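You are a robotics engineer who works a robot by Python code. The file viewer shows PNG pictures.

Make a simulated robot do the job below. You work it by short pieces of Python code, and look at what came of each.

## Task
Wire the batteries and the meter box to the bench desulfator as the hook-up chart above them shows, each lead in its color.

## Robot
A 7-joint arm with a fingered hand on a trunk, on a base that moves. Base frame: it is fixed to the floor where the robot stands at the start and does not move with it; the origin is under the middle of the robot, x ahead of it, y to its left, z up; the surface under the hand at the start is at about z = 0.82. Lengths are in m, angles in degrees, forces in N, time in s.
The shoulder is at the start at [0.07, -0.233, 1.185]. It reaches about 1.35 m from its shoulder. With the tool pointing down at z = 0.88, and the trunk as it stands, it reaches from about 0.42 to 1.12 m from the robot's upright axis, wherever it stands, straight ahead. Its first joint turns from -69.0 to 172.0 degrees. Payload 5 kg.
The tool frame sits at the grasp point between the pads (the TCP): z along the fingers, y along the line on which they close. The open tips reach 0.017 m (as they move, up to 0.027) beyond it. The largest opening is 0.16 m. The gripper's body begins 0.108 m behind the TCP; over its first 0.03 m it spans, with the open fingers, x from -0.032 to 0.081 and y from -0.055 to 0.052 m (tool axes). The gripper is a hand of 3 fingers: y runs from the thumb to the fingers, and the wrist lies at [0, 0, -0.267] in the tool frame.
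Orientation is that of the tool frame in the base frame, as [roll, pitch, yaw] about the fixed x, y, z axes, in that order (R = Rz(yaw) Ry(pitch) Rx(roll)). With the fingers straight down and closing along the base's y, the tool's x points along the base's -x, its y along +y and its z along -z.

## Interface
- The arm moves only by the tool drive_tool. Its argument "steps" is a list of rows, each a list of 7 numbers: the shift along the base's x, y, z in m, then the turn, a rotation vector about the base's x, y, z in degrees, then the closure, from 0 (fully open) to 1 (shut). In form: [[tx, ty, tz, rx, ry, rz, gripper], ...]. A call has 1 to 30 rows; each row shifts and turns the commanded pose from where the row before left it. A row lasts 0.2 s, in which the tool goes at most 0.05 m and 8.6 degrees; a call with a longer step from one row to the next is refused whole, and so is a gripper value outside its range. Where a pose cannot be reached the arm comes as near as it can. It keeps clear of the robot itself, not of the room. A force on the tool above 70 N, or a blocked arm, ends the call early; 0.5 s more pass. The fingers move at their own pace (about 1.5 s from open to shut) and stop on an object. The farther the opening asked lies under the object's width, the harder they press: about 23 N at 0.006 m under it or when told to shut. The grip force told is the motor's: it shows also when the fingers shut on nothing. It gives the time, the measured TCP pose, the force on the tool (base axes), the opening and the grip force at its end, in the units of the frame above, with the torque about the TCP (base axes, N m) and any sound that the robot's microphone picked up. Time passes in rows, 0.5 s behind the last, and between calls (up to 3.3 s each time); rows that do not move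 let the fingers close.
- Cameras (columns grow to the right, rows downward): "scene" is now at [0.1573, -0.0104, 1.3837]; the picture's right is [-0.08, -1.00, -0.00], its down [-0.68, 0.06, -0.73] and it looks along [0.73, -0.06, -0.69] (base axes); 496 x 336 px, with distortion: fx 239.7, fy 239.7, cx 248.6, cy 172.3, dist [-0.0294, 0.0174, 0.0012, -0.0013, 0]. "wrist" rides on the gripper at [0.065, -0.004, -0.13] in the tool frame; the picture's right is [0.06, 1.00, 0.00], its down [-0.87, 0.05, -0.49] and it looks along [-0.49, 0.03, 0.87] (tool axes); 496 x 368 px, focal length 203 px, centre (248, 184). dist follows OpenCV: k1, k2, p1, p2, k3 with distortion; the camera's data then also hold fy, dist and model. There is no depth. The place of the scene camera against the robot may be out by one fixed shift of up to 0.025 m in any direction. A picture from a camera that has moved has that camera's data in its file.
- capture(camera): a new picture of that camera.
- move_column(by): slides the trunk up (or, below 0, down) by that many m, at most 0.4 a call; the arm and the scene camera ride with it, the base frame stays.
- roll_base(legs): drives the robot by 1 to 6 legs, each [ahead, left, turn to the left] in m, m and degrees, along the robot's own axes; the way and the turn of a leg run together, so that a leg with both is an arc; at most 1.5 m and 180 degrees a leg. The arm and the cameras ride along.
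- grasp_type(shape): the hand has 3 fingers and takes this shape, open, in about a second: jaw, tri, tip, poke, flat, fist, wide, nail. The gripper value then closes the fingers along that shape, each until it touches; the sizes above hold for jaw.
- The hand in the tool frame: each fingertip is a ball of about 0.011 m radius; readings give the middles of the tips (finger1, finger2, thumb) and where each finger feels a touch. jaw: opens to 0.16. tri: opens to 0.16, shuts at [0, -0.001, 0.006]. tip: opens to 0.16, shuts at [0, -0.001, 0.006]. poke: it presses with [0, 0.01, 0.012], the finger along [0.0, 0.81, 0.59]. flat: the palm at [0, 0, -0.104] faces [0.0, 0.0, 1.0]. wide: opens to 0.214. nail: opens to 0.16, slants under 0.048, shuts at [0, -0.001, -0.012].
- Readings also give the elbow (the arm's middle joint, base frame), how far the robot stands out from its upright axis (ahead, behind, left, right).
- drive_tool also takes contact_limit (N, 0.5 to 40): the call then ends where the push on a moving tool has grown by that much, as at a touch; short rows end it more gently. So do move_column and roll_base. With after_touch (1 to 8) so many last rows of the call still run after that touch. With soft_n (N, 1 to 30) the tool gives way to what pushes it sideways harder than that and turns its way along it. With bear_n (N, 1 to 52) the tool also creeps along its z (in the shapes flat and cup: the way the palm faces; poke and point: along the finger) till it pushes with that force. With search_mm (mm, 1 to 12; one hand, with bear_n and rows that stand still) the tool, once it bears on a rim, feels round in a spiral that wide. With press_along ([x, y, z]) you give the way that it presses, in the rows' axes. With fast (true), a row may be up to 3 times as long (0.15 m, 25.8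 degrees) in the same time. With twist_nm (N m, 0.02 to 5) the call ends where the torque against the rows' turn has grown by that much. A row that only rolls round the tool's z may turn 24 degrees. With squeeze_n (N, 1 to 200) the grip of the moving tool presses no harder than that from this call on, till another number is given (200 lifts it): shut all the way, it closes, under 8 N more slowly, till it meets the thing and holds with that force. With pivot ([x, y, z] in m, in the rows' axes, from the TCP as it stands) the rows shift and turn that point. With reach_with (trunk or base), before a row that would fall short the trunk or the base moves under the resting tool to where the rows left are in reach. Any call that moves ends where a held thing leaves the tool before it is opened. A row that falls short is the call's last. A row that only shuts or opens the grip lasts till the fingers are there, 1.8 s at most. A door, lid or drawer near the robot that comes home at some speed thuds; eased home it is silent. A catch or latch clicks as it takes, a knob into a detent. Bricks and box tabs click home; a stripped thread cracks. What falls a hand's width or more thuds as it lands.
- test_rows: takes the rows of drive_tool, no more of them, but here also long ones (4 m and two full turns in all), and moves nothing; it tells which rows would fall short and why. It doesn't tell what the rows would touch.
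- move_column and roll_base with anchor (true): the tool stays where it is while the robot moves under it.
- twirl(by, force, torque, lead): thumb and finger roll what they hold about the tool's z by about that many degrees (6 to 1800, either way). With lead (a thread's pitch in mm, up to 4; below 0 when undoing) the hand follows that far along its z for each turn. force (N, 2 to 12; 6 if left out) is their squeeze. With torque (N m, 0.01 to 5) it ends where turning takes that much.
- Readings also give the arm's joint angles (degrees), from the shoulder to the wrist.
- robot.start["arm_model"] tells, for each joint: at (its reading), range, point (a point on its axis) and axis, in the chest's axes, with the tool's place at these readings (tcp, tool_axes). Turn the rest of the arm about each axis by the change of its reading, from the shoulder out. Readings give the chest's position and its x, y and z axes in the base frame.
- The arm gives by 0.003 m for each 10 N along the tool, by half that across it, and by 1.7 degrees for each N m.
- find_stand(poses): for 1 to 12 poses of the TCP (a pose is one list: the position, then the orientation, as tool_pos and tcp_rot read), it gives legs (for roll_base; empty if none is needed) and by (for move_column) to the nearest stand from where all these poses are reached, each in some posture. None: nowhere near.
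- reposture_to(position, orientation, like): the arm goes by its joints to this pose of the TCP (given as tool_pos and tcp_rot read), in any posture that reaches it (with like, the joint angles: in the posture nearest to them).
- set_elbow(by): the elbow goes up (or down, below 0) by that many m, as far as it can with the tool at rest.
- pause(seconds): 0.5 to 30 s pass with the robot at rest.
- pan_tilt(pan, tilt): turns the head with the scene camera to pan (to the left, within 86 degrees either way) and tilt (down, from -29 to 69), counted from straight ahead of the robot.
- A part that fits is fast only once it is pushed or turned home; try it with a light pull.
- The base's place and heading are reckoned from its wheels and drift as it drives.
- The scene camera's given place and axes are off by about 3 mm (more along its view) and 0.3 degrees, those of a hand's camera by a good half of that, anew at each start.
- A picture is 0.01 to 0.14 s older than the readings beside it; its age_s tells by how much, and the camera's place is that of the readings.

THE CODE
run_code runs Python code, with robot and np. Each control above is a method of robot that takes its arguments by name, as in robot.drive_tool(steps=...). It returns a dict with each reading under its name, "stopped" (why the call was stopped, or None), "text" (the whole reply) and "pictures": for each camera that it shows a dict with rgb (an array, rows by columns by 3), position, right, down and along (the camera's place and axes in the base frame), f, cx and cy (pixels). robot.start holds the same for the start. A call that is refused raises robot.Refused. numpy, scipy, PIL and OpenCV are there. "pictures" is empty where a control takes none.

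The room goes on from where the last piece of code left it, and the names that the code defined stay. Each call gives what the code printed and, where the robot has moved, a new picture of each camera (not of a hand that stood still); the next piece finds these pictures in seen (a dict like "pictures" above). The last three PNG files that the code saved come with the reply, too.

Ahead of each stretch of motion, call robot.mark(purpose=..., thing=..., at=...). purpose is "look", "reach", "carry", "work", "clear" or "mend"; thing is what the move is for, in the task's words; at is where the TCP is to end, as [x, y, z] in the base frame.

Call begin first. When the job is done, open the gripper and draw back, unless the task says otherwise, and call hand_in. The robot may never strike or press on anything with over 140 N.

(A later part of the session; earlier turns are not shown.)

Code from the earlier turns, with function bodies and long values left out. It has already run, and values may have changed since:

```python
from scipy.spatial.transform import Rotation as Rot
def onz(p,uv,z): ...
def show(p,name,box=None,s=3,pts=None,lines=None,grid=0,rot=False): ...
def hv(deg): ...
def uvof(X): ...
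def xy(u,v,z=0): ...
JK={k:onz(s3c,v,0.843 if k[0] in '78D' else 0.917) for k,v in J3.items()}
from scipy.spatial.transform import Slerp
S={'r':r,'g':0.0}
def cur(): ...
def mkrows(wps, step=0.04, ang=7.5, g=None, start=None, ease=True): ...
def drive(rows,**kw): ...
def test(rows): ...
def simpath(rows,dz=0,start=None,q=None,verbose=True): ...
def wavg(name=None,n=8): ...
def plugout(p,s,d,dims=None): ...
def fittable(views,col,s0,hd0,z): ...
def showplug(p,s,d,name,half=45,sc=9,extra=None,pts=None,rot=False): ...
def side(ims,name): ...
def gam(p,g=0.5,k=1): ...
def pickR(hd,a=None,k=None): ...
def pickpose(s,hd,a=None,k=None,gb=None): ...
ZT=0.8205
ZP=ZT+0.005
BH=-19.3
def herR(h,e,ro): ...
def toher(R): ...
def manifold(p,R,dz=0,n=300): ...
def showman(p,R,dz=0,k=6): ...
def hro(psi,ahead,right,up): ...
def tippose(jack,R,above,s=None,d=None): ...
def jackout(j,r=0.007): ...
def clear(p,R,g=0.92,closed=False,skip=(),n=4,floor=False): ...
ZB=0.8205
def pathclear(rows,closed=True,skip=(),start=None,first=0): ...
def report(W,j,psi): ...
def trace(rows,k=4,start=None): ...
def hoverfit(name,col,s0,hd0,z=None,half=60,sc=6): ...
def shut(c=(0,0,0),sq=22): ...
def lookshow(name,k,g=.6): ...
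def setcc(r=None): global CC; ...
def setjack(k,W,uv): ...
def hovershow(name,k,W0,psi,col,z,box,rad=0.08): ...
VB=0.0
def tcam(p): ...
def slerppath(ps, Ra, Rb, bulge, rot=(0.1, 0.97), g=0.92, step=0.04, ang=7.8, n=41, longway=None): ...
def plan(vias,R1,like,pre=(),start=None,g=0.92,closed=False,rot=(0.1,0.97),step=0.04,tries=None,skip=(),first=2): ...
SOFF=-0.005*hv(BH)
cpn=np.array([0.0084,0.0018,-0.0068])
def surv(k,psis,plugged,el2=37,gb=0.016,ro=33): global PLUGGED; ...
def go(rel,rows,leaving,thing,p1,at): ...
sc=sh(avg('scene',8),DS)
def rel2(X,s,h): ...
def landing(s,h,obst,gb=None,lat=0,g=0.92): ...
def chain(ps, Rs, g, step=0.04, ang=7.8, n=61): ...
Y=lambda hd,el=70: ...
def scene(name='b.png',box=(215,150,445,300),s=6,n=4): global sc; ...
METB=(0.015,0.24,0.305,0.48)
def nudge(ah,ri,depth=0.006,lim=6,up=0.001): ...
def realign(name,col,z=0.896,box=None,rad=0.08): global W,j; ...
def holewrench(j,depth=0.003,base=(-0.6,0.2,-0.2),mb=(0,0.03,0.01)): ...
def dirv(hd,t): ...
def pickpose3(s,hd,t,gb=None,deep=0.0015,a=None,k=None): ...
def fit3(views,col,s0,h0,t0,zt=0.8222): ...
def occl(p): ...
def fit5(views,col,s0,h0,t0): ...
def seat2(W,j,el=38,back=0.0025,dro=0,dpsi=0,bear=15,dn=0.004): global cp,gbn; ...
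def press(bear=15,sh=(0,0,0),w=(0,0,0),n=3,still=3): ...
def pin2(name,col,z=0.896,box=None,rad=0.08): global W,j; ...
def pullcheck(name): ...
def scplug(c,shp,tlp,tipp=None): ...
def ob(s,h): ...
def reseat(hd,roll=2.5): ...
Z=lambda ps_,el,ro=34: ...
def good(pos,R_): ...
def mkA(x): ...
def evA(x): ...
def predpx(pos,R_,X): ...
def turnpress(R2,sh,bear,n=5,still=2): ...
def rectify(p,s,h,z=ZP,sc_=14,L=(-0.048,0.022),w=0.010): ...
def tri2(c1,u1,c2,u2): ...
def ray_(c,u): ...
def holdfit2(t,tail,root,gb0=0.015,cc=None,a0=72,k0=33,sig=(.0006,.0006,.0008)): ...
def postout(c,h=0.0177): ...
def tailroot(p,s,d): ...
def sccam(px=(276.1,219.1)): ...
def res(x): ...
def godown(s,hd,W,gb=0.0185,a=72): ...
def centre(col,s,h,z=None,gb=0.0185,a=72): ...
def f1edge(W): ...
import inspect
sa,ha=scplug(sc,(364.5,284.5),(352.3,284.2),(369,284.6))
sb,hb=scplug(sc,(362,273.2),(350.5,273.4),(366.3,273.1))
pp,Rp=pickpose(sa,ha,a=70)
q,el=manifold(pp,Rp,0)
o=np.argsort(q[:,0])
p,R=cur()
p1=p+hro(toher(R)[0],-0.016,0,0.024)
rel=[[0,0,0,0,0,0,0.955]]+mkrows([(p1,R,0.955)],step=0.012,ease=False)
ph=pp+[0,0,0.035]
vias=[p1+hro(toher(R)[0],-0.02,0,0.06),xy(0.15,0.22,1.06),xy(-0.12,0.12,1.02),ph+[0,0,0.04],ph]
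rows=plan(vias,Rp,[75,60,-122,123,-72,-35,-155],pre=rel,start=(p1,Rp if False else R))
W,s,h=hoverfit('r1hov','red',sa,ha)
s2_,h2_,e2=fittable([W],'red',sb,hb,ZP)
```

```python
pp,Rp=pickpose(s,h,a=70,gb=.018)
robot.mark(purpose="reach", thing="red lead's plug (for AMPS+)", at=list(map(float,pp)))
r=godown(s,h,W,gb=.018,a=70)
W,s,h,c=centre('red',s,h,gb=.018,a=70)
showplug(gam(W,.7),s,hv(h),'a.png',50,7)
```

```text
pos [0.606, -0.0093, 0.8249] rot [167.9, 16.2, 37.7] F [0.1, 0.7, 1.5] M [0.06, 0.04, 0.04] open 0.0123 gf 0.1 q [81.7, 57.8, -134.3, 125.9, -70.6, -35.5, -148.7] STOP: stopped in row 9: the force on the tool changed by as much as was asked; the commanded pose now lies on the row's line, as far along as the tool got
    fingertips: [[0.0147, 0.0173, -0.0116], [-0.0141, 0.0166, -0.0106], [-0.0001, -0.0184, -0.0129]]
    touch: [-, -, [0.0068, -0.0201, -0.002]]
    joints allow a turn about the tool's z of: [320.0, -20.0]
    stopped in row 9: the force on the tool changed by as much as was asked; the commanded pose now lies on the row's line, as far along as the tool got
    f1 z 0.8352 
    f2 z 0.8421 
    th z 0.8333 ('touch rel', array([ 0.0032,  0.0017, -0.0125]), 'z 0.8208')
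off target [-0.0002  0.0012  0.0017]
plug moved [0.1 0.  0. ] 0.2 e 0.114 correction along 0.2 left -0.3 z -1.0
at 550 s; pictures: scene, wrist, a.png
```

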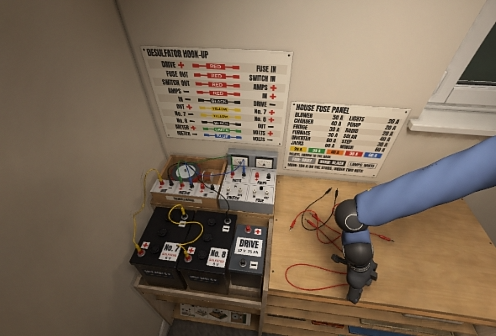

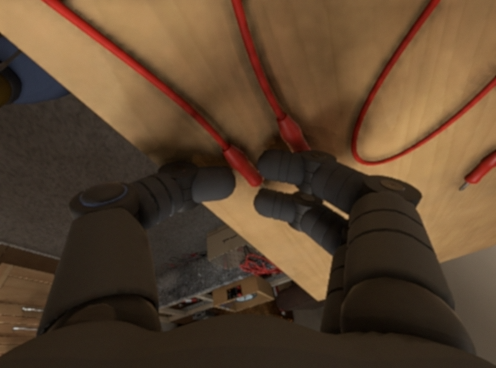

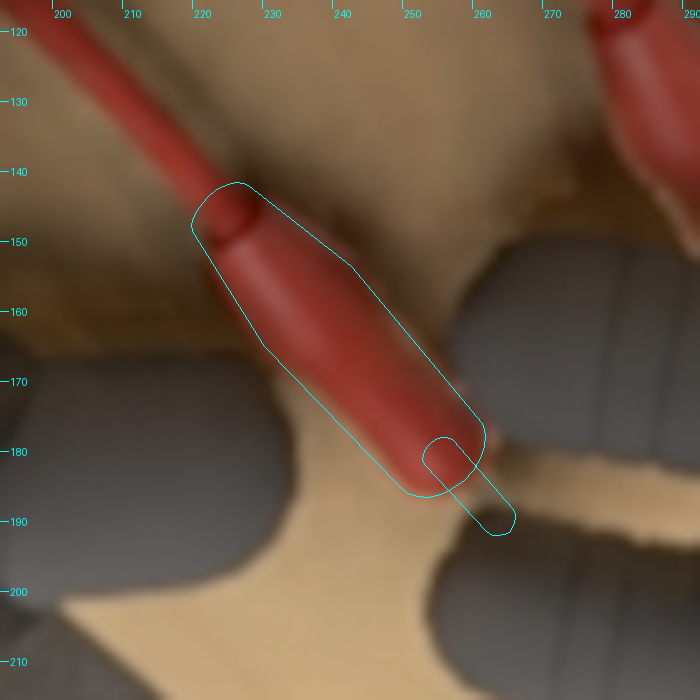

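```python
r=shut(c)
W=wavg('r1shut');print('f1edge',f1edge(W))
show(gam(W,.6),'a.png',(210,125,290,210),9,grid=5)
```

```text
pos [0.6067, -0.0091, 0.8233] rot [167.8, 16.1, 37.7] F [-0.3, 0.6, 4.7] M [0.06, -0.13, 0.0] open 0.0001 gf 21.7 q [81.4, 57.7, -134.2, 125.8, -70.4, -35.8, -148.7] STOP: None
    mean force: [-0.57, -0.14, 3.51]
    fingertips: [[0.0151, 0.013, -0.0125], [-0.0146, 0.0031, -0.0156], [-0.0005, -0.0095, -0.0147]]
    touch: [[0.0129, 0.0051, -0.0069], -, [0.0055, -0.0017, -0.0087]]
    joints allow a turn about the tool's z of: [320.0, -20.0]
    f1 z 0.8335 ('touch rel', array([-0.0072,  0.0027, -0.0063]), 'z 0.8272')
    f2 z 0.8426 
    th z 0.8353 ('touch rel', array([ 0.0091, -0.0042, -0.0057]), 'z 0.8296')
GAP 0.0225
f1edge 251.3516048520505
at 552 s; pictures: scene, wrist, a.png
```

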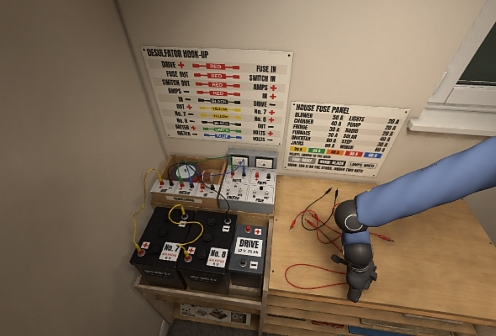

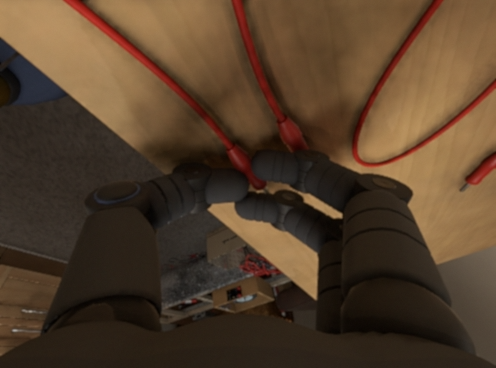

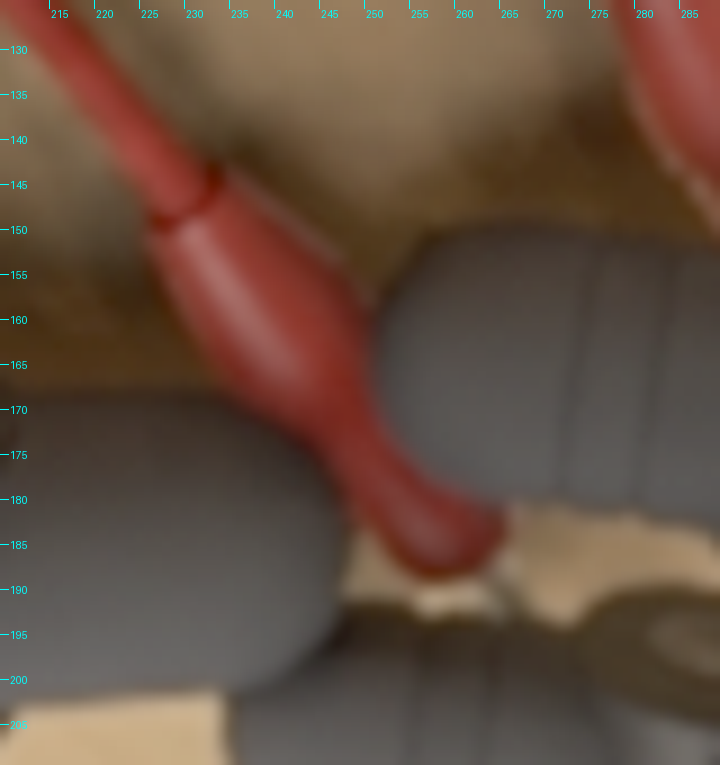

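```python
def leash2(rows,tail,start=None,k=4):
    p,R=cur() if start is None else start;t=np.array(tail[:2],float);o=[]
    for i,x in enumerate(rows):
        p=p+x[:3];H=p[2]-ZT;L=np.interp(H,[0,.1,.2,.3,.4,.45],[.40,.36,.29,.2,.085,0.01]);d=p[:2]-t;n=np.linalg.norm(d)
        if n>L:t=p[:2]-d/n*L;o.append(np.round(uvof(t)[:2],2).tolist())
    print('free tail path',o[::k],o[-1:]);return t
k='A+';psi=30+BH
Rl=herR(psi,44,34);pj=JK[k]+[0,0,0.032]-herR(psi,21,34)@cpn
pl=pj+hro(psi,-0.075,-0.009,0.04);print(np.round(uvof(pl),3),clear(pl,Rl,closed=True))
p,R=cur();p1=p+[0,0,0.024]
lift=[[0,0,0.008,0,0,0,1.0]]*3
vias=[xy(-0.25,0.07,0.92),xy(-0.06,0.10,1.04),xy(0.10,0.14,1.08),xy(0.07,0.29,1.03),pl]
rows=plan(vias,Rl,[70,40,-110,100,0,-55,-135],pre=lift,start=(p1,R),g=1.0,closed=True,step=0.035)
trace(rows,3,(p1,R));t=leash2(rows,sb-0.04*hv(hb),(p1,R))
```

```text
[0.075 0.384 0.978] [('FUO', (0.0482, 'f2m')), ('fuse', (0.0503, 'f2d')), ('FUI', (0.055, 'f2d')), ('boxes', (0.0648, 'f2m'))]
bulge [ 0. 20.  0.] rows 24 q [  75.   54. -106.  114.  -22.  -46. -125.] err 0.000 margin 6 clear 48
bulge [40.  0.  0.] rows 23 q [  66.   55.  -94.  114.  -26.  -47. -129.] err 0.000 margin 6 clear 48
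bulge [ 0. 40.  0.] rows 24 q [  76.   53. -107.  114.  -22.  -46. -124.] err 0.000 margin 6 clear 48
27 every row is in reach
fingertips at the last pose, as now bent (base frame): [[1.048, 0.218, 0.987], [1.028, 0.239, 0.976], [1.041, 0.243, 0.989]]
   2 [-0.26  0.07  0.91] head -87 el 70 roll -145
   5 [-0.18  0.08  0.98] head -100 el 74 roll -153
   8 [-0.09  0.09  1.03] head -114 el 78 roll -158
   11 [0.   0.11 1.06] head -122 el 84 roll -156
   14 [0.1  0.13 1.08] head 35 el 84 roll 14
   17 [0.09 0.22 1.06] head 34 el 68 roll 24
   20 [0.07 0.31 1.02] head 31 el 53 roll 31
   23 [0.08 0.38 0.98] head 30 el 44 roll 34
free tail path [[-0.25, 0.09], [-0.13, 0.1]] [[-0.11, 0.12]]
at 552 s; pictures: scene, wrist
```

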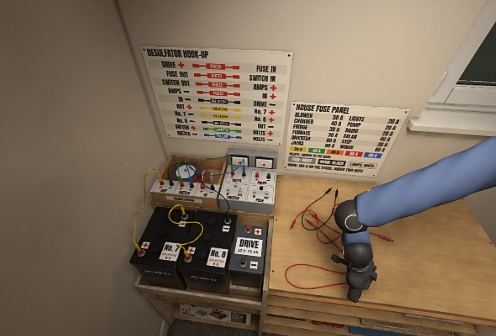

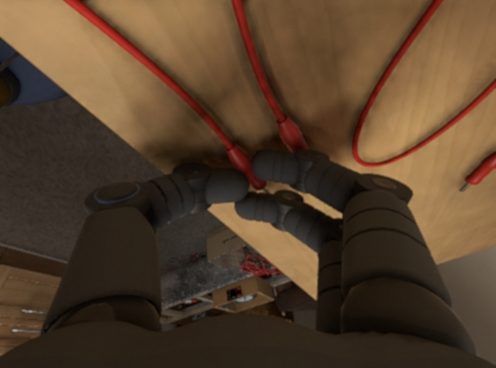

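```python
robot.mark(purpose="carry", thing="red lead's plug to AMPS+", at=list(map(float,pl)))
r=drive(lift+rows)
W=lookshow('r1look',k);print('f1edge',f1edge(W))
```

```text
pos [1.0512, 0.2376, 0.9738] rot [-150.3, -36.5, -33.3] F [1.2, 0.0, -0.1] M [-0.01, -0.01, -0.02] open 0.0001 gf 9.8 q [84.4, 51.3, -117.7, 114.6, -19.9, -46.1, -119.7] STOP: None
    fingertips: [[0.0146, 0.0114, -0.0111], [-0.0149, 0.0029, -0.0136], [-0.0002, -0.0091, -0.0131]]
    touch: [[0.0109, 0.0049, -0.007], -, [0.0034, -0.0018, -0.0077]]
    joints allow a turn about the tool's z of: [360.0, -60.0]
jack predicted [253.5791 126.9473]
f1edge 248.52975343109043
at 558 s; pictures: scene, wrist, a.png
```

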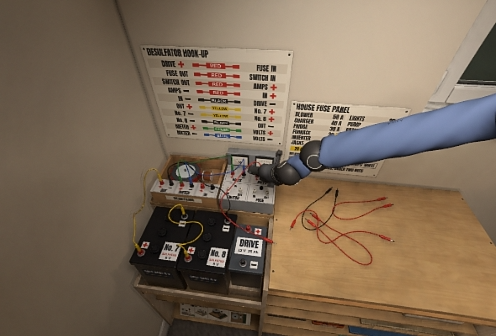

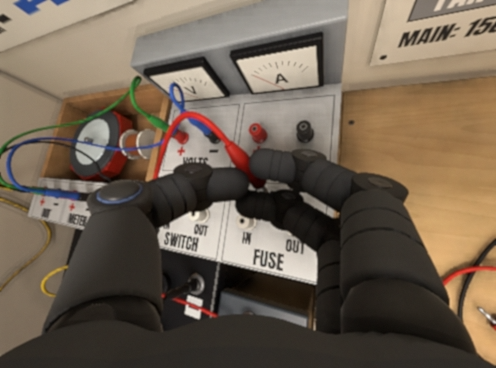

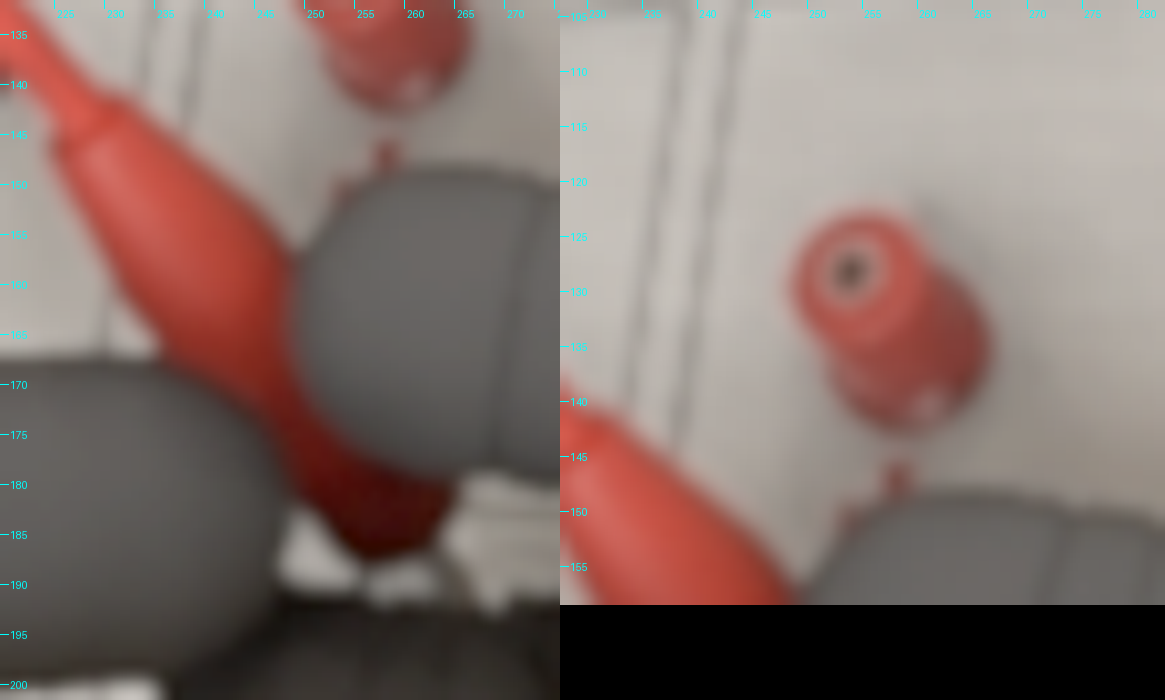

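```python
scene('b.png',(195,145,315,275),8,10)
```

```text
noise 0.7062881402068708
at 558 s; pictures: b.png
```

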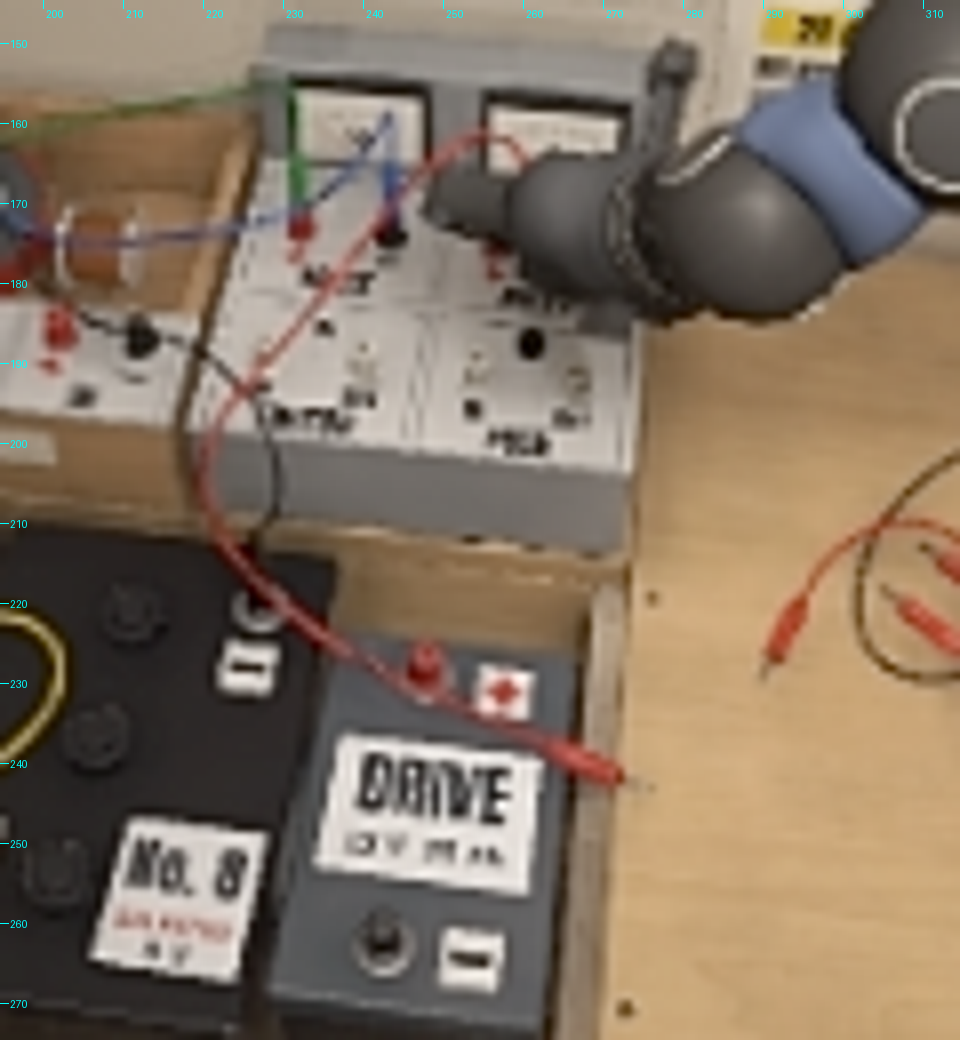

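```python
def rayof(c,uv):
    a=onz(c,uv,0.5);o=np.array(c['position']);d=a-o;d/=np.linalg.norm(d);return o,d
def match(W,wp,curve):
    curve=np.array(curve,float);t=np.linspace(0,len(curve)-1,300);cv=np.c_[np.interp(t,range(len(curve)),curve[:,0]),np.interp(t,range(len(curve)),curve[:,1])]
    for p_ in wp:
        o1,d1=rayof(W,p_);res=[]
        for c_ in cv:
            o2,d2=rayof(sc,c_);o2=o2+SOFF;A=np.c_[d1,-d2];x=np.linalg.lstsq(A,o2-o1,rcond=None)[0];res.append((np.linalg.norm(o1+x[0]*d1-o2-x[1]*d2),o1+x[0]*d1,c_))
        e_=np.array([r_[0] for r_ in res]);ii=[i for i in range(1,len(e_)-1) if e_[i]<e_[i-1] and e_[i]<=e_[i+1] and e_[i]<0.006]
        print(p_,[(np.round(uvof(res[i][1]),3).tolist(),np.round(res[i][2]).tolist()) for i in ii])
curve=[(260,164),(255,161),(249,164),(243,172),(235,181),(227,191),(222,198),(220.5,205),(222,212),(228,219),(237,226),(247,231),(260,236.5),(271.5,241.7)]
match(W,[(187,115),(170,130),(163,150),(160,176),(168,298),(190,305),(214,315)],curve)
print(np.round(uvof(onz(sc,(276,243),ZP)+SOFF),3),np.round(uvof(onz(sc,(271.5,241.7),ZP)+SOFF),3),np.round(uvof(onz(sc,(260,236.5),ZP+.01)+SOFF),3),ZB)
show(gam(W,.6),'a.png',(100,80,300,340),4,grid=20)
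```

```text
(187, 115) [([0.097, 0.41, 1.018], [257.0, 162.0]), ([0.132, 0.434, 0.98], [249.0, 164.0])]
(170, 130) [([0.094, 0.394, 1.032], [257.0, 162.0]), ([0.131, 0.413, 0.995], [248.0, 165.0])]
(163, 150) [([0.087, 0.38, 1.04], [258.0, 163.0]), ([0.138, 0.398, 0.992], [246.0, 168.0])]
(160, 176) [([0.156, 0.381, 0.972], [241.0, 174.0])]
(168, 298) [([0.203, 0.239, 0.874], [225.0, 215.0])]
(190, 305) [([0.181, 0.229, 0.855], [230.0, 221.0])]
(214, 315) [([0.151, 0.219, 0.838], [237.0, 226.0])]
[-0.008  0.171  0.826] [0.01  0.174 0.826] [0.056 0.185 0.836] 0.8205
at 558 s; pictures: a.png
```

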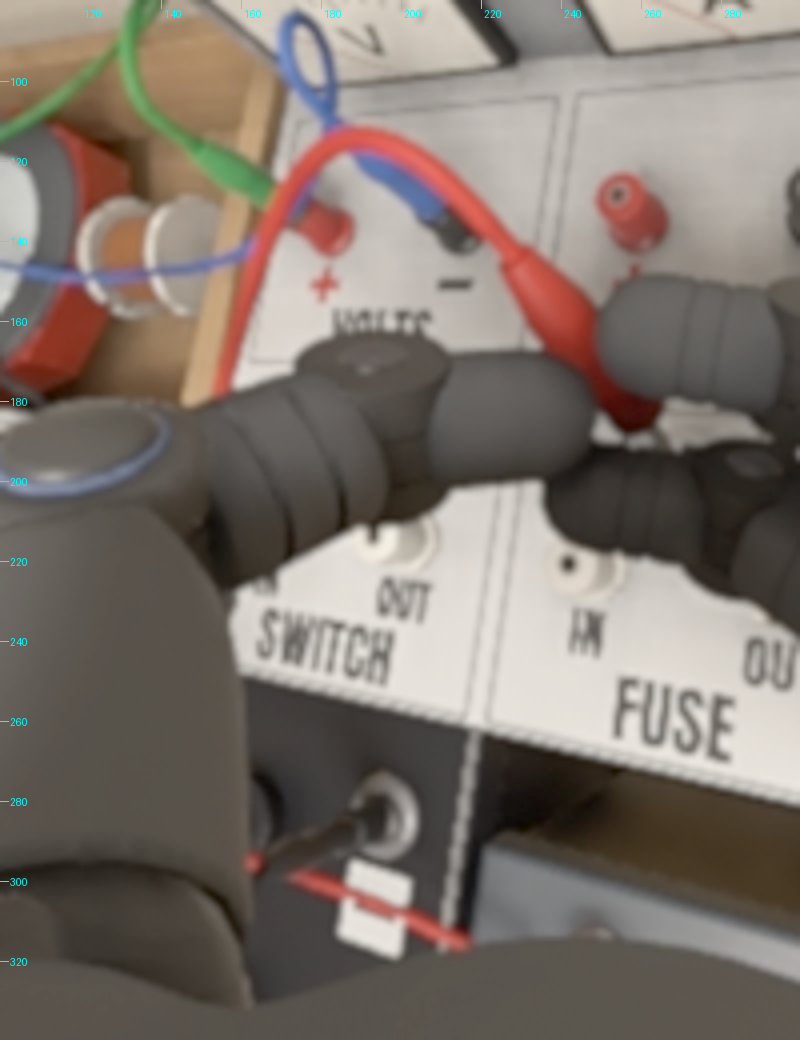

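```python
p,R=cur()
ps=[p,xy(0.07,0.34,1.08),xy(0.02,0.22,1.21),xy(-0.08,0.12,1.27)]
Rs=[R,Z(25,52),Z(-5,72),Z(-45,92)]
up=chain(ps,Rs,1.0,step=0.04)
q,w=simpath(up,verbose=False);print(len(up),np.round(q),w);trace(up,3)
ps2=[ps[-1],xy(-0.05,0.16,1.19),xy(0.01,0.27,1.08),pl]
Rs2=[Rs[-1],Z(-35,80),Z(-5,60),Rl]
dn=chain(ps2,Rs2,1.0,step=0.04)
q2,w=simpath(dn,start=(ps[-1],Rs[-1]),q=q,verbose=True);print(len(dn),np.round(q2),w)
test(up+dn)
```

```text
15 [ 135.   54. -125.  138.  -72.   20.   -2.] (np.float64(5.84085487879181e-16), np.float64(6.367245201651031))
   2 [0.07 0.35 1.06] head 26 el 51 roll 34
   5 [0.05 0.28 1.16] head 13 el 62 roll 35
   8 [0.02 0.21 1.22] head -7 el 73 roll 34
   11 [-0.03  0.16  1.25] head -20 el 84 roll 42
   14 [-0.08  0.12  1.27] head 135 el 88 roll -146
   [ 133.   51. -126.  138.  -72.   17.   -3.] 0.0 6
   [ 129.   46. -127.  137.  -71.   10.   -4.] 0.0 7
   [ 126.   41. -129.  136.  -71.    2.   -5.] 0.0 8
   [ 123.   37. -130.  134.  -71.   -5.   -9.] 0.0 10
   [ 120.   34. -131.  133.  -71.  -12.  -13.] 0.0 11
   [ 116.   33. -132.  131.  -71.  -19.  -19.] 0.0 13
   [ 113.   33. -132.  129.  -70.  -27.  -26.] 0.0 14
   [ 109.   35. -130.  127.  -68.  -34.  -36.] 0.0 16
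   [ 103.   39. -127.  125.  -64.  -42.  -49.] 0.0 19
   [  97.   44. -122.  122.  -56.  -47.  -68.] 0.0 22
   [  90.   48. -118.  119.  -42.  -50.  -90.] 0.0 25
   [  85.   51. -116.  116.  -27.  -48. -112.] 0.0 28
   [  81.   53. -113.  114.  -21.  -46. -122.] 0.0 30
13 [  81.   53. -113.  114.  -21.  -46. -122.] (np.float64(5.624791539347769e-16), np.float64(6.4113791458127025))
28 every row is in reach
fingertips at the last pose, as now bent (base frame): [[1.05, 0.22, 0.991], [1.03, 0.24, 0.979], [1.043, 0.244, 0.992]]
at 558 s; pictures: scene, wrist
```

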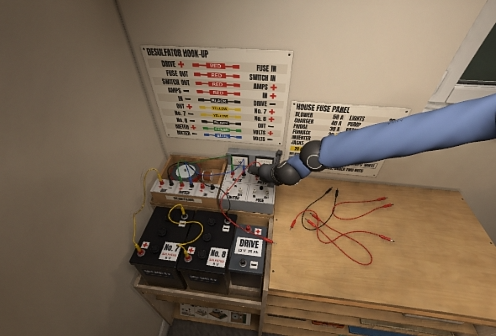

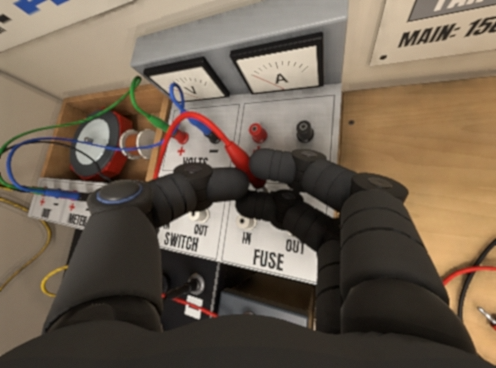

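```python
setjack(k,W,(253.9,128.2));W0=W
robot.mark(purpose="mend", thing="red lead's trailing cord, looped round the No. 8− plug", at=list(map(float,ps[-1])))
r=drive(up)
scene('b.png',(195,60,395,300),4,6)
```

```text
A+ moved mm [-1.6 -0.   0. ]
pos [0.7495, 0.1775, 1.2724] rot [179.2, 1.6, -98.2] F [0.3, -0.1, 0.3] M [0.04, 0.01, -0.01] open 0.0001 gf 10.0 q [131.6, 55.3, -119.3, 138.3, -75.7, 20.3, -2.0] STOP: None
    fingertips: [[0.0146, 0.0114, -0.0111], [-0.0149, 0.0029, -0.0136], [-0.0002, -0.0091, -0.0131]]
    touch: [[0.0107, 0.0055, -0.008], -, [0.0038, -0.0025, -0.0088]]
    joints allow a turn about the tool's z of: [170.0, -170.0]
noise 0.6623016863706478
at 562 s; pictures: scene, wrist, b.png
```

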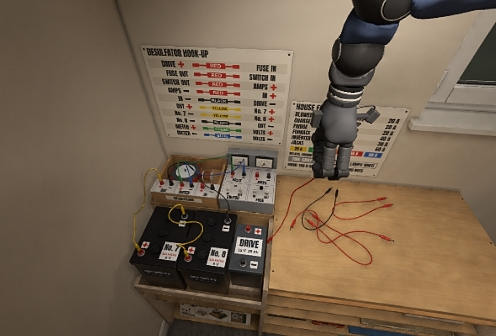

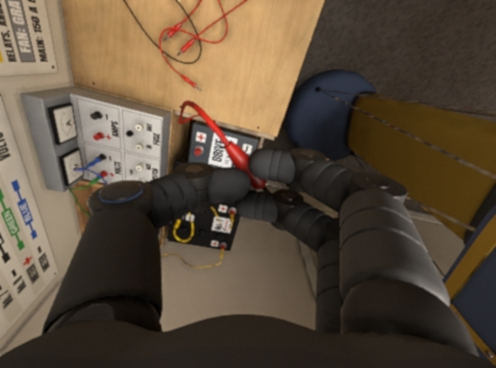

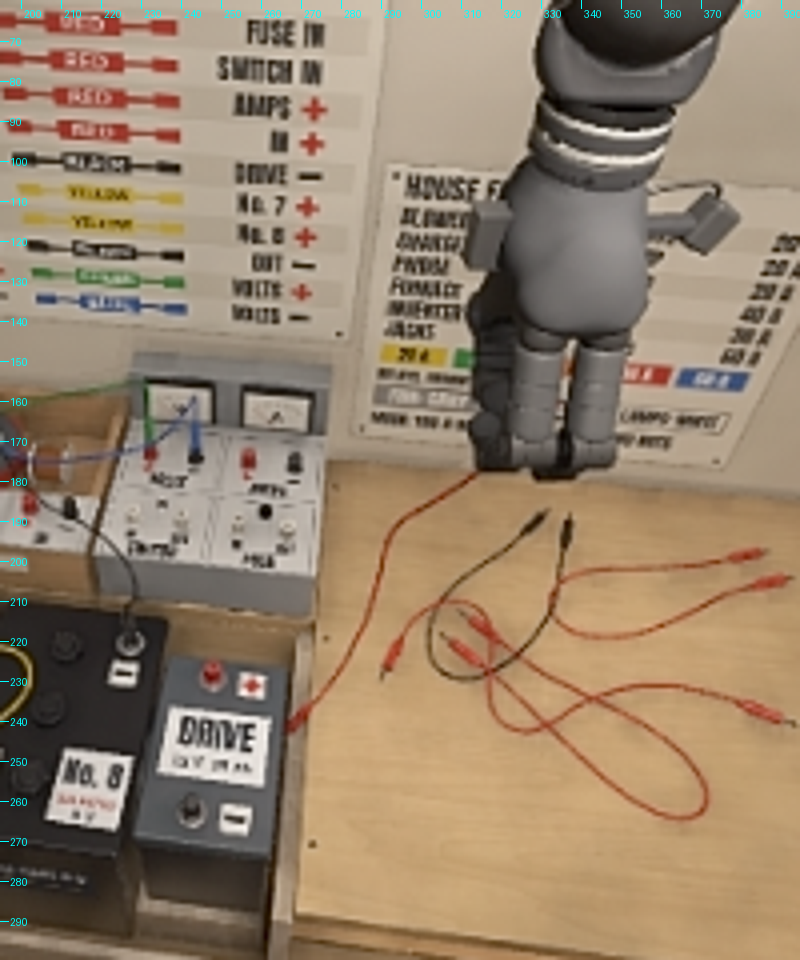

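```python
W=wavg('r1high',8)
side([show(gam(W,.6),None,(160,85,240,165),8,grid=10),show(gam(sc,.7),None,(255,215,300,260),14,grid=5)],'a.png')
```

```text
at 562 s; pictures: a.png
```

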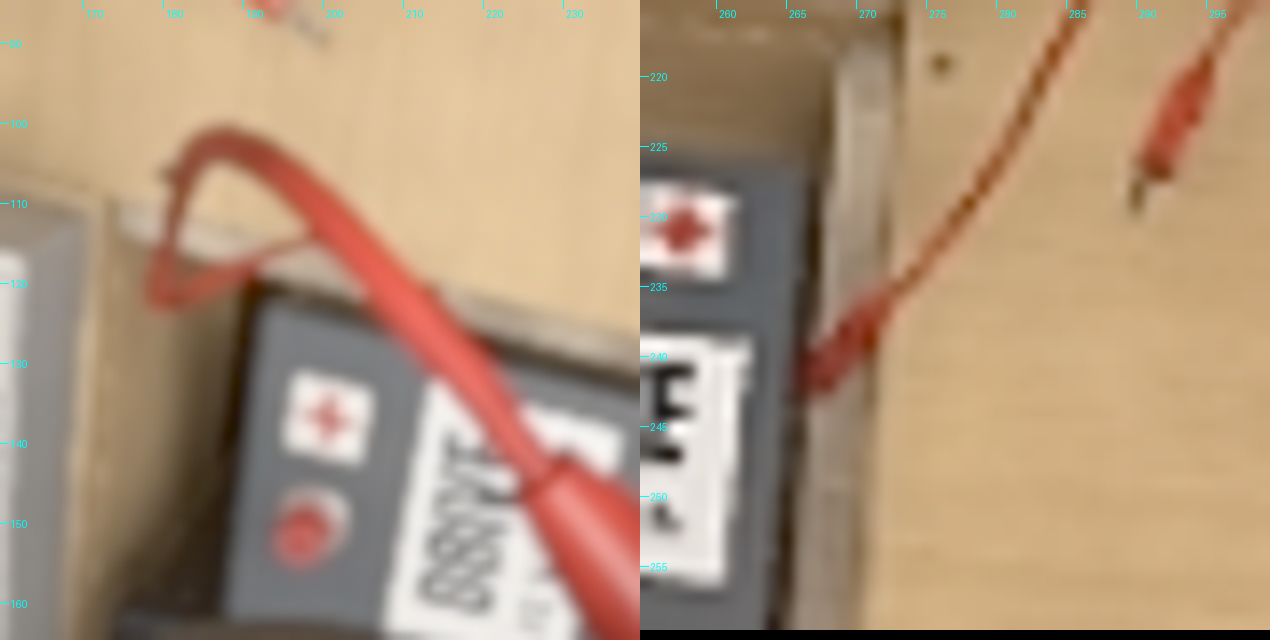

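```python
curve=[(313,178),(300,186),(293,191),(290,197),(287,210),(283,221),(278,230),(272,236.5),(266.5,242)]
match(W,[(205,118),(195,107),(186,102),(181,110),(179,121),(190,118),(198,115)],curve)
p,R=cur();print(np.round(uvof(p),3),np.round(uvof(p+R@np.array([0.03,-0.012,-0.012])),3))
for tgt,Rt in ((xy(-0.14,0.12,1.33),Z(-60,92)),(xy(-0.12,0.12,1.33),Z(-80,92)),(xy(-0.16,0.14,1.33),Z(-70,85)),(xy(-0.14,0.12,1.32),Z(-70,70))):
    rr=chain([p,(p+tgt)/2+[0,0,.015],tgt],[R,Slerp([0,1],Rot.from_matrix([R,Rt]))(0.5).as_matrix(),Rt],1.0);q,w=simpath(rr,verbose=False);print(np.round(q),np.round(w,3))
```

```text
(205, 118) [([-0.02, 0.198, 0.921], [282.0, 223.0])]
(195, 107) [([-0.02, 0.237, 0.842], [280.0, 226.0]), ([0.02, 0.267, 0.676], [269.0, 240.0])]
(186, 102) [([-0.031, 0.257, 0.863], [284.0, 219.0])]
(181, 110) [([-0.037, 0.242, 0.969], [288.0, 206.0])]
(179, 121) [([-0.064, 0.205, 1.127], [303.0, 184.0]), ([-0.037, 0.226, 1.042], [290.0, 196.0])]
(190, 118) [([-0.033, 0.217, 0.996], [288.0, 207.0])]
(198, 115) [([-0.027, 0.212, 0.938], [284.0, 218.0])]
[-0.082  0.119  1.272] [-0.109  0.137  1.283]
[ 145.   60. -127.  137.  -79.   27.    5.] [0.    5.038]
[ 144.   58. -126.  138.  -77.   26.   27.] [0.    6.397]
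[ 147.   56. -132.  136.  -81.   24.   13.] [0.    3.486]
[ 146.   39. -135.  140.  -78.   22.   26.] [0.    3.724]
at 562 s; pictures: none, as the robot has not moved
```

```python
p,R=cur();tgt=xy(-0.145,0.09,1.335);Rt=Z(-75,90)
rr=chain([p,(p+tgt)/2+[0,0,.015],tgt],[R,Slerp([0,1],Rot.from_matrix([R,Rt]))(0.5).as_matrix(),Rt],1.0,step=0.025,ang=6);q,w=simpath(rr,verbose=False);print(len(rr),np.round(q),np.round(w,3))
t_=robot.test_rows(steps=rr)['text'];print(t_)
if 'every row is in reach' in t_:
    robot.mark(purpose="mend", thing="red lead's trailing plug, out of the gap onto the bench", at=list(map(float,tgt)))
    r=drive(rr)
    scene('b.png',(235,120,395,300),5,6);W=wavg('r1high2',4)
```

```text
7 [ 147.   60. -127.  142.  -79.   28.   24.] [0.    2.379]
every row is in reach
fingertips at the last pose, as now bent (base frame): [[0.684, 0.124, 1.345], [0.709, 0.142, 1.348], [0.709, 0.123, 1.347]]
pos [0.7028, 0.125, 1.3356] rot [179.9, -0.5, -128.4] F [-0.1, -0.4, -0.8] M [0.01, -0.02, -0.01] open 0.0001 gf 10.4 q [147.2, 59.5, -126.0, 142.0, -79.5, 28.3, 24.5] STOP: None
    fingertips: [[0.0146, 0.0114, -0.0111], [-0.0149, 0.0029, -0.0136], [-0.0002, -0.0091, -0.0131]]
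    touch: [[0.0109, 0.0045, -0.0075], -, [0.004, -0.0018, -0.007]]
    joints allow a turn about the tool's z of: [140.0, -190.0]
noise 0.7964533259387206
at 564 s; pictures: scene, wrist, b.png
```

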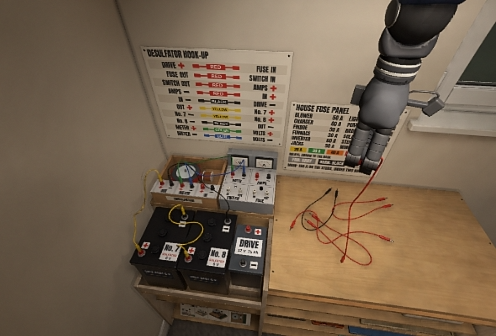

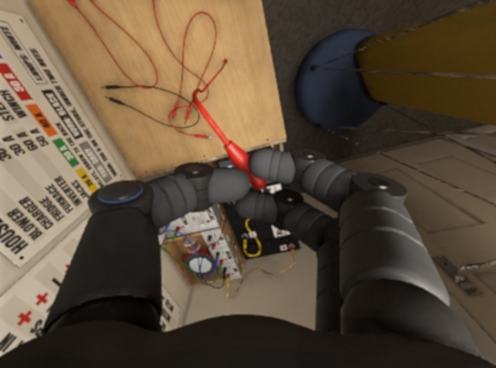

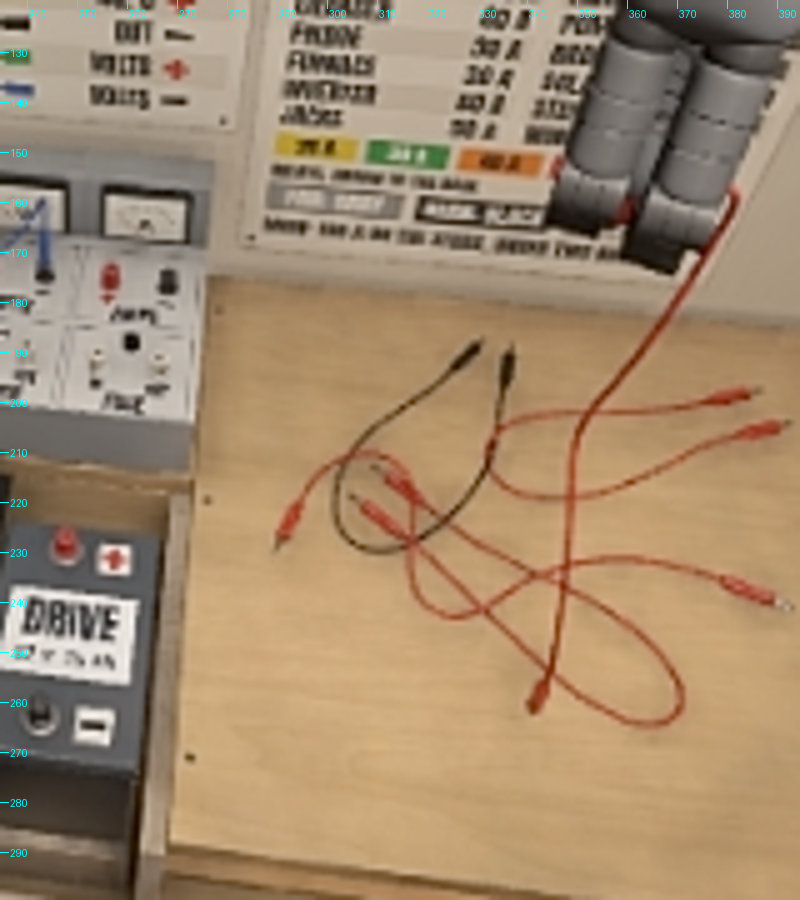

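```python
scS=dict(sc);scS['position']=np.array(sc['position'])+SOFF
side([show(gam(W,.6),None,(185,45,245,115),10,grid=5),show(gam(sc,.7),None,(325,235,365,275),16,grid=5)],'a.png')
X,e_=tri2(W,(226,61),scS,(342,261));print(np.round(uvof(X),3),e_)
```

```text
[-0.247  0.121  0.84 ] 1.4278485927805626
at 564 s; pictures: a.png
```

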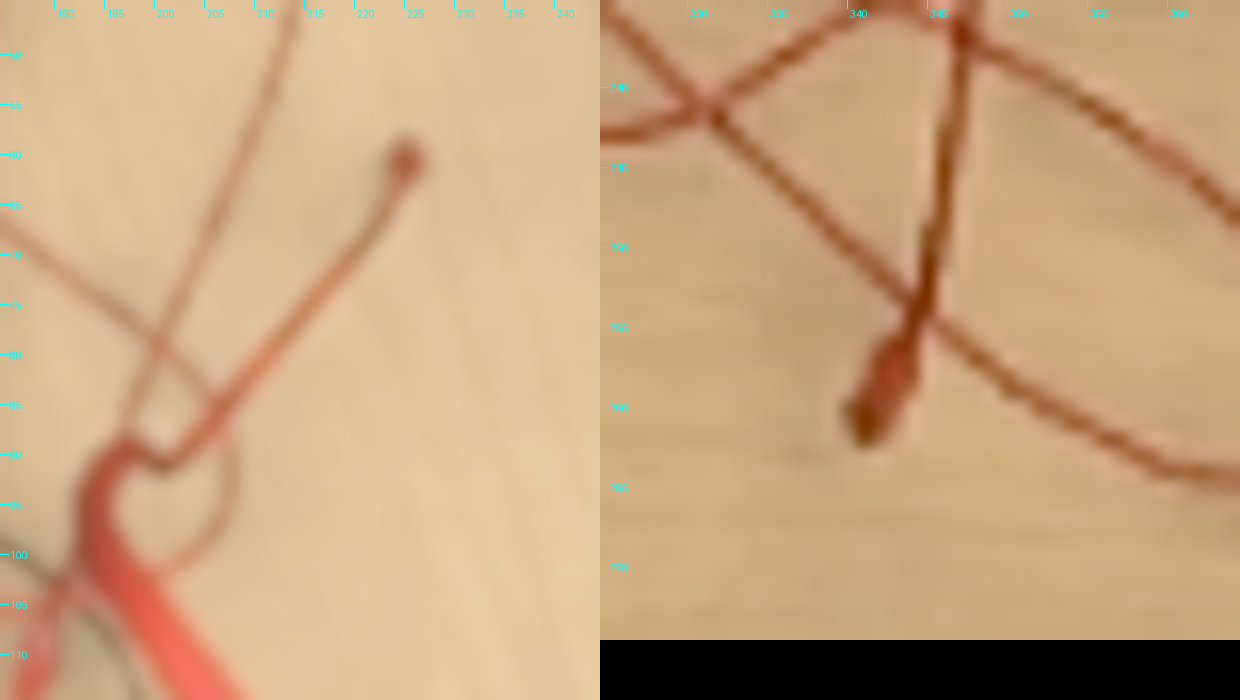

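```python
setcc();HS,HD=holdfit2(tcam(W0),np.array([228.8,143.6]),np.array([262,186.8]),gb0=.017)
a_=np.degrees(np.arccos(HD[2]));kk=np.degrees(np.arctan2(HD[1],-HD[0]));Ri=herR(psi,max(90-a_+2,21),kk);ph=tippose(JK[k],Ri,0.012)
print(a_,kk,clear(ph-[0,0,0.016],Ri,closed=True,skip=(k,)))
p,R=cur()
ps2=[p,xy(-0.045,0.09,1.325),xy(-0.005,0.17,1.24),xy(0.03,0.28,1.11),xy(0.07,0.39,1.01),ph+[0,0,0.018],ph]
Rs2=[R,Z(-70,88),Z(-45,76),Z(-12,56),Z(18,36),herR(psi,toher(Ri)[1]+2,kk),Ri]
dn=chain(ps2,Rs2,1.0,step=0.035)
q2,w=simpath(dn,verbose=False);print(len(dn),np.round(q2),w,pathclear(dn,True,(k,)))
test(dn)
```

```text
hold [ 0.0084  0.0019 -0.0063 75.5123 34.5461  0.0158] res [ 1.2  1.4  0.7 -0.3 -0.3  0.2 -0.4  0.3] tip [-0.0169  0.0194  0.0016]
75.5122872271133 34.54607637123227 [('boxes', (0.0043, 'f2p')), ('A-', (0.0096, 'f1m')), ('FUO', (0.0157, 'f2p')), ('meters', (0.0184, 'f1d'))]
21 [  72.   46. -122.  101.   33.  -43. -154.] (np.float64(7.887093488651426e-16), np.float64(2.5883057336517936)) (19, ('meters', (0.0183, 'f1d')))
21 every row is in reach
fingertips at the last pose, as now bent (base frame): [[1.123, 0.229, 0.958], [1.109, 0.25, 0.94], [1.116, 0.253, 0.957]]
at 564 s; pictures: scene, wrist
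```

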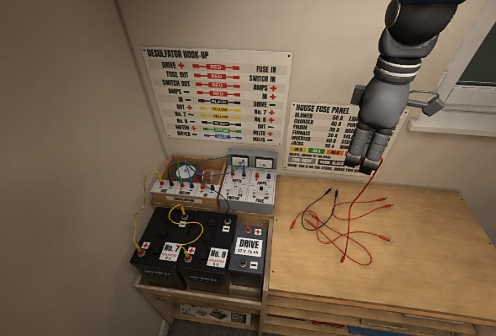

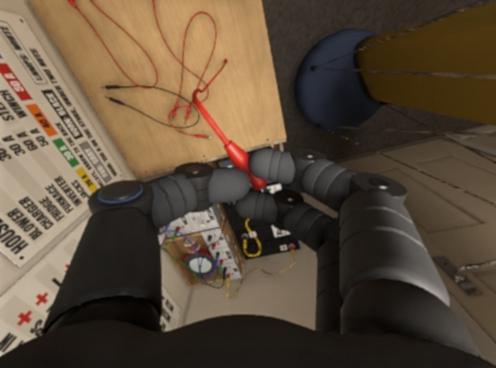

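```python
Ri=herR(psi,19.5,kk);ph=tippose(JK[k],Ri,0.012)
ps2=[p,xy(-0.045,0.09,1.325),xy(-0.005,0.17,1.24),xy(0.03,0.28,1.11),xy(0.07,0.39,1.01),ph+[0,0,0.018],ph]
Rs2=[R,Z(-70,88),Z(-45,76),Z(-12,56),Z(18,36),herR(psi,21.5,kk),Ri]
dn=chain(ps2,Rs2,1.0,step=0.03,ang=7)
robot.mark(purpose="carry", thing="red lead's plug to AMPS+", at=list(map(float,ph)))
r=drive(dn)
W,j,e=hovershow('r1hovA',k,W0,psi,'red',0.896,METB,0.11)
scene('b.png',(215,140,355,290),6,6)
```

```text
pos [1.1263, 0.2473, 0.9468] rot [-122.5, -50.8, -53.0] F [0.2, -0.2, 0.7] M [-0.02, 0.06, 0.0] open 0.0001 gf 9.6 q [74.2, 44.6, -127.7, 101.8, 38.4, -44.9, -154.7] STOP: None
    fingertips: [[0.015, 0.0101, -0.0106], [-0.0155, 0.0019, -0.0136], [-0.0014, -0.0087, -0.013]]
    touch: [[0.0103, 0.0037, -0.0058], -, [0.0022, -0.0014, -0.0083]]
    joints allow a turn about the tool's z of: [360.0, -30.0]
align mm [ 0.67  1.17 -0.  ] ncc 0.94 n 1682
tip->jack ahead 1.7 right 2.4 down 9.6 mm pin lean ahead -5.3 right 0.0 deg
noise 0.6633142729649159
at 570 s; pictures: scene, wrist, a.png, b.png
```

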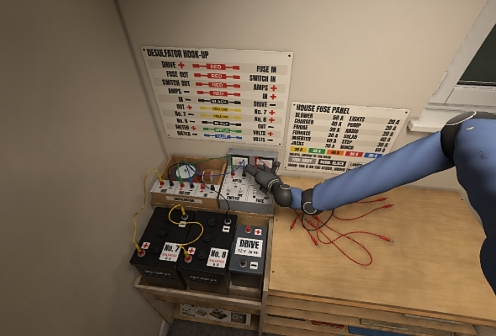

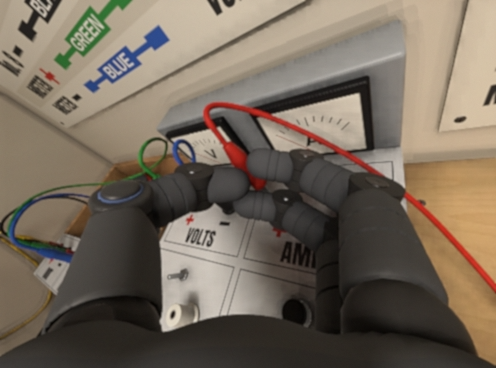

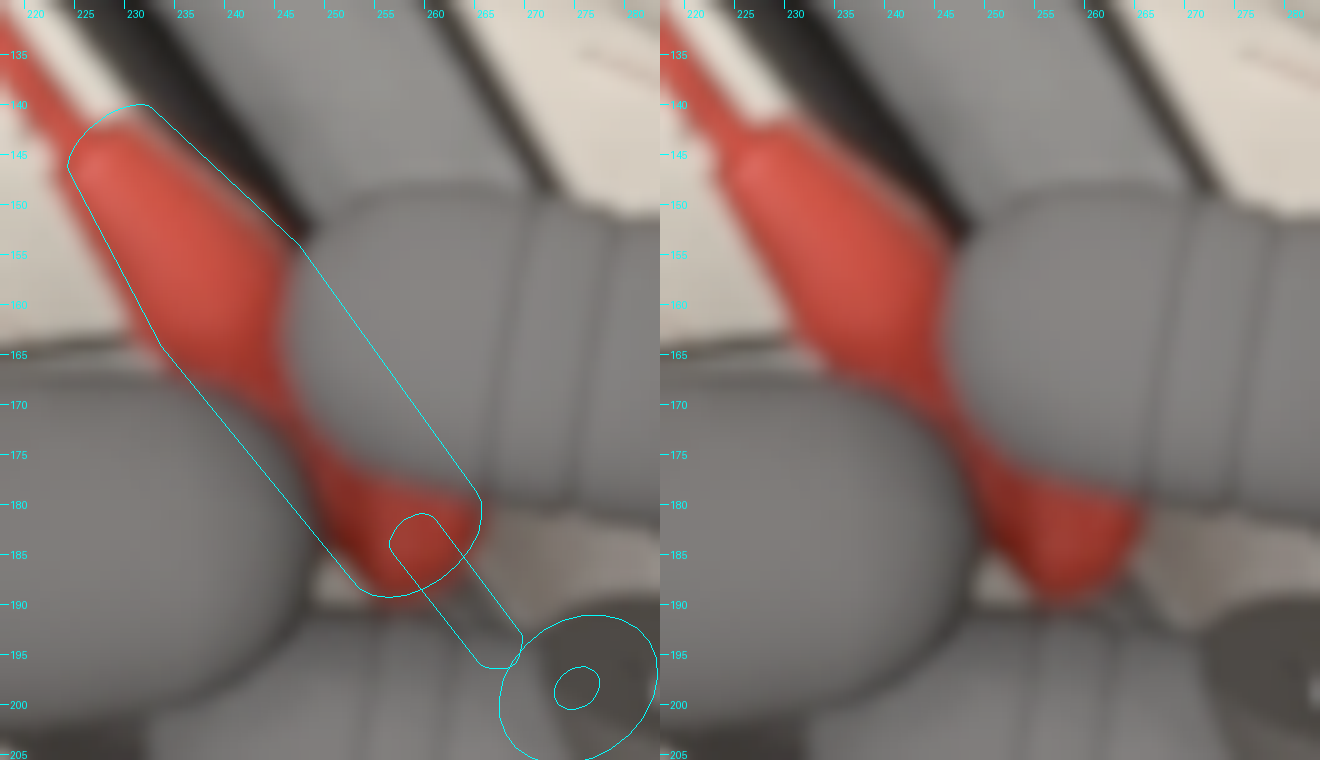

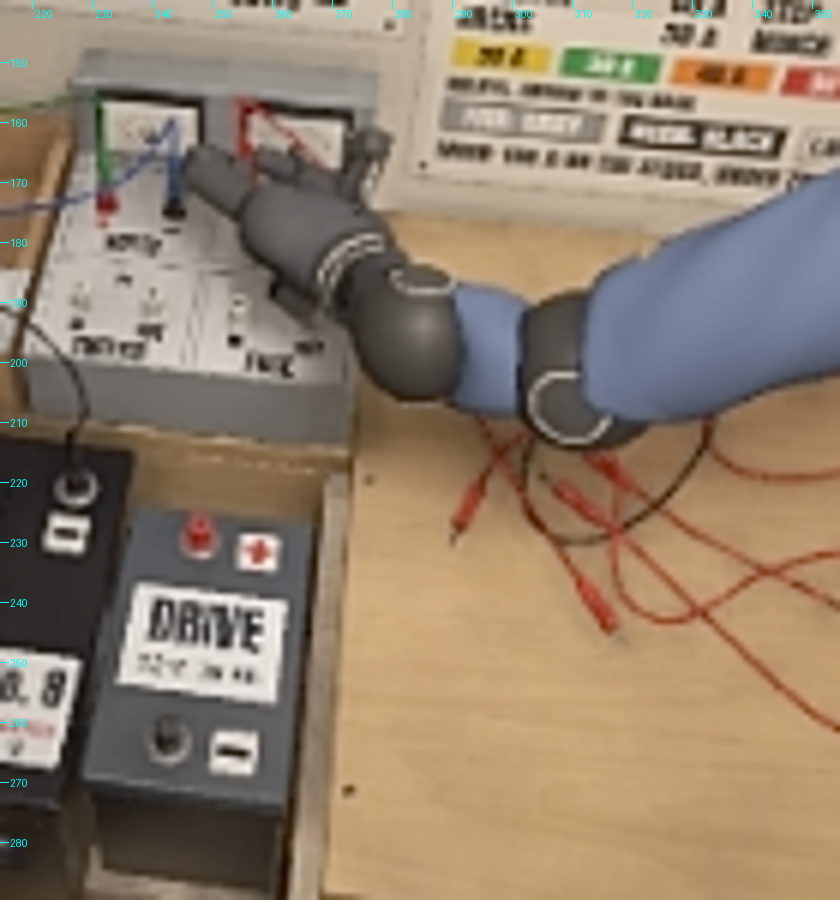

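```python
print(setcc());HS,HD=holdfit2(tcam(W),np.array([226.3,144.6]),np.array([262,188.4]),gb0=.016)
e=report(W,j,psi)
side([show(gam(W,.6),None,(218,130,284,206),10,grid=5,lines=jackout(j+[0,0,VB])[:2]+list(plugout(tcam(W),HS,HD))),show(gam(W,.9),None,(250,178,278,200),24,grid=2)],'a.png')
```

```text
[ 0.0071  0.001  -0.0068]
hold [ 0.0075  0.0014 -0.0065 80.1752 37.1203  0.0158] res [ 0.5  0.6  0.3 -0.  -0.1  0.1 -0.2  0.2] tip [-0.0176  0.0203 -0.0011]
tip->jack ahead 4.6 right 2.0 down 9.5 mm pin lean ahead -9.9 right 2.6 deg
at 570 s; pictures: a.png
```

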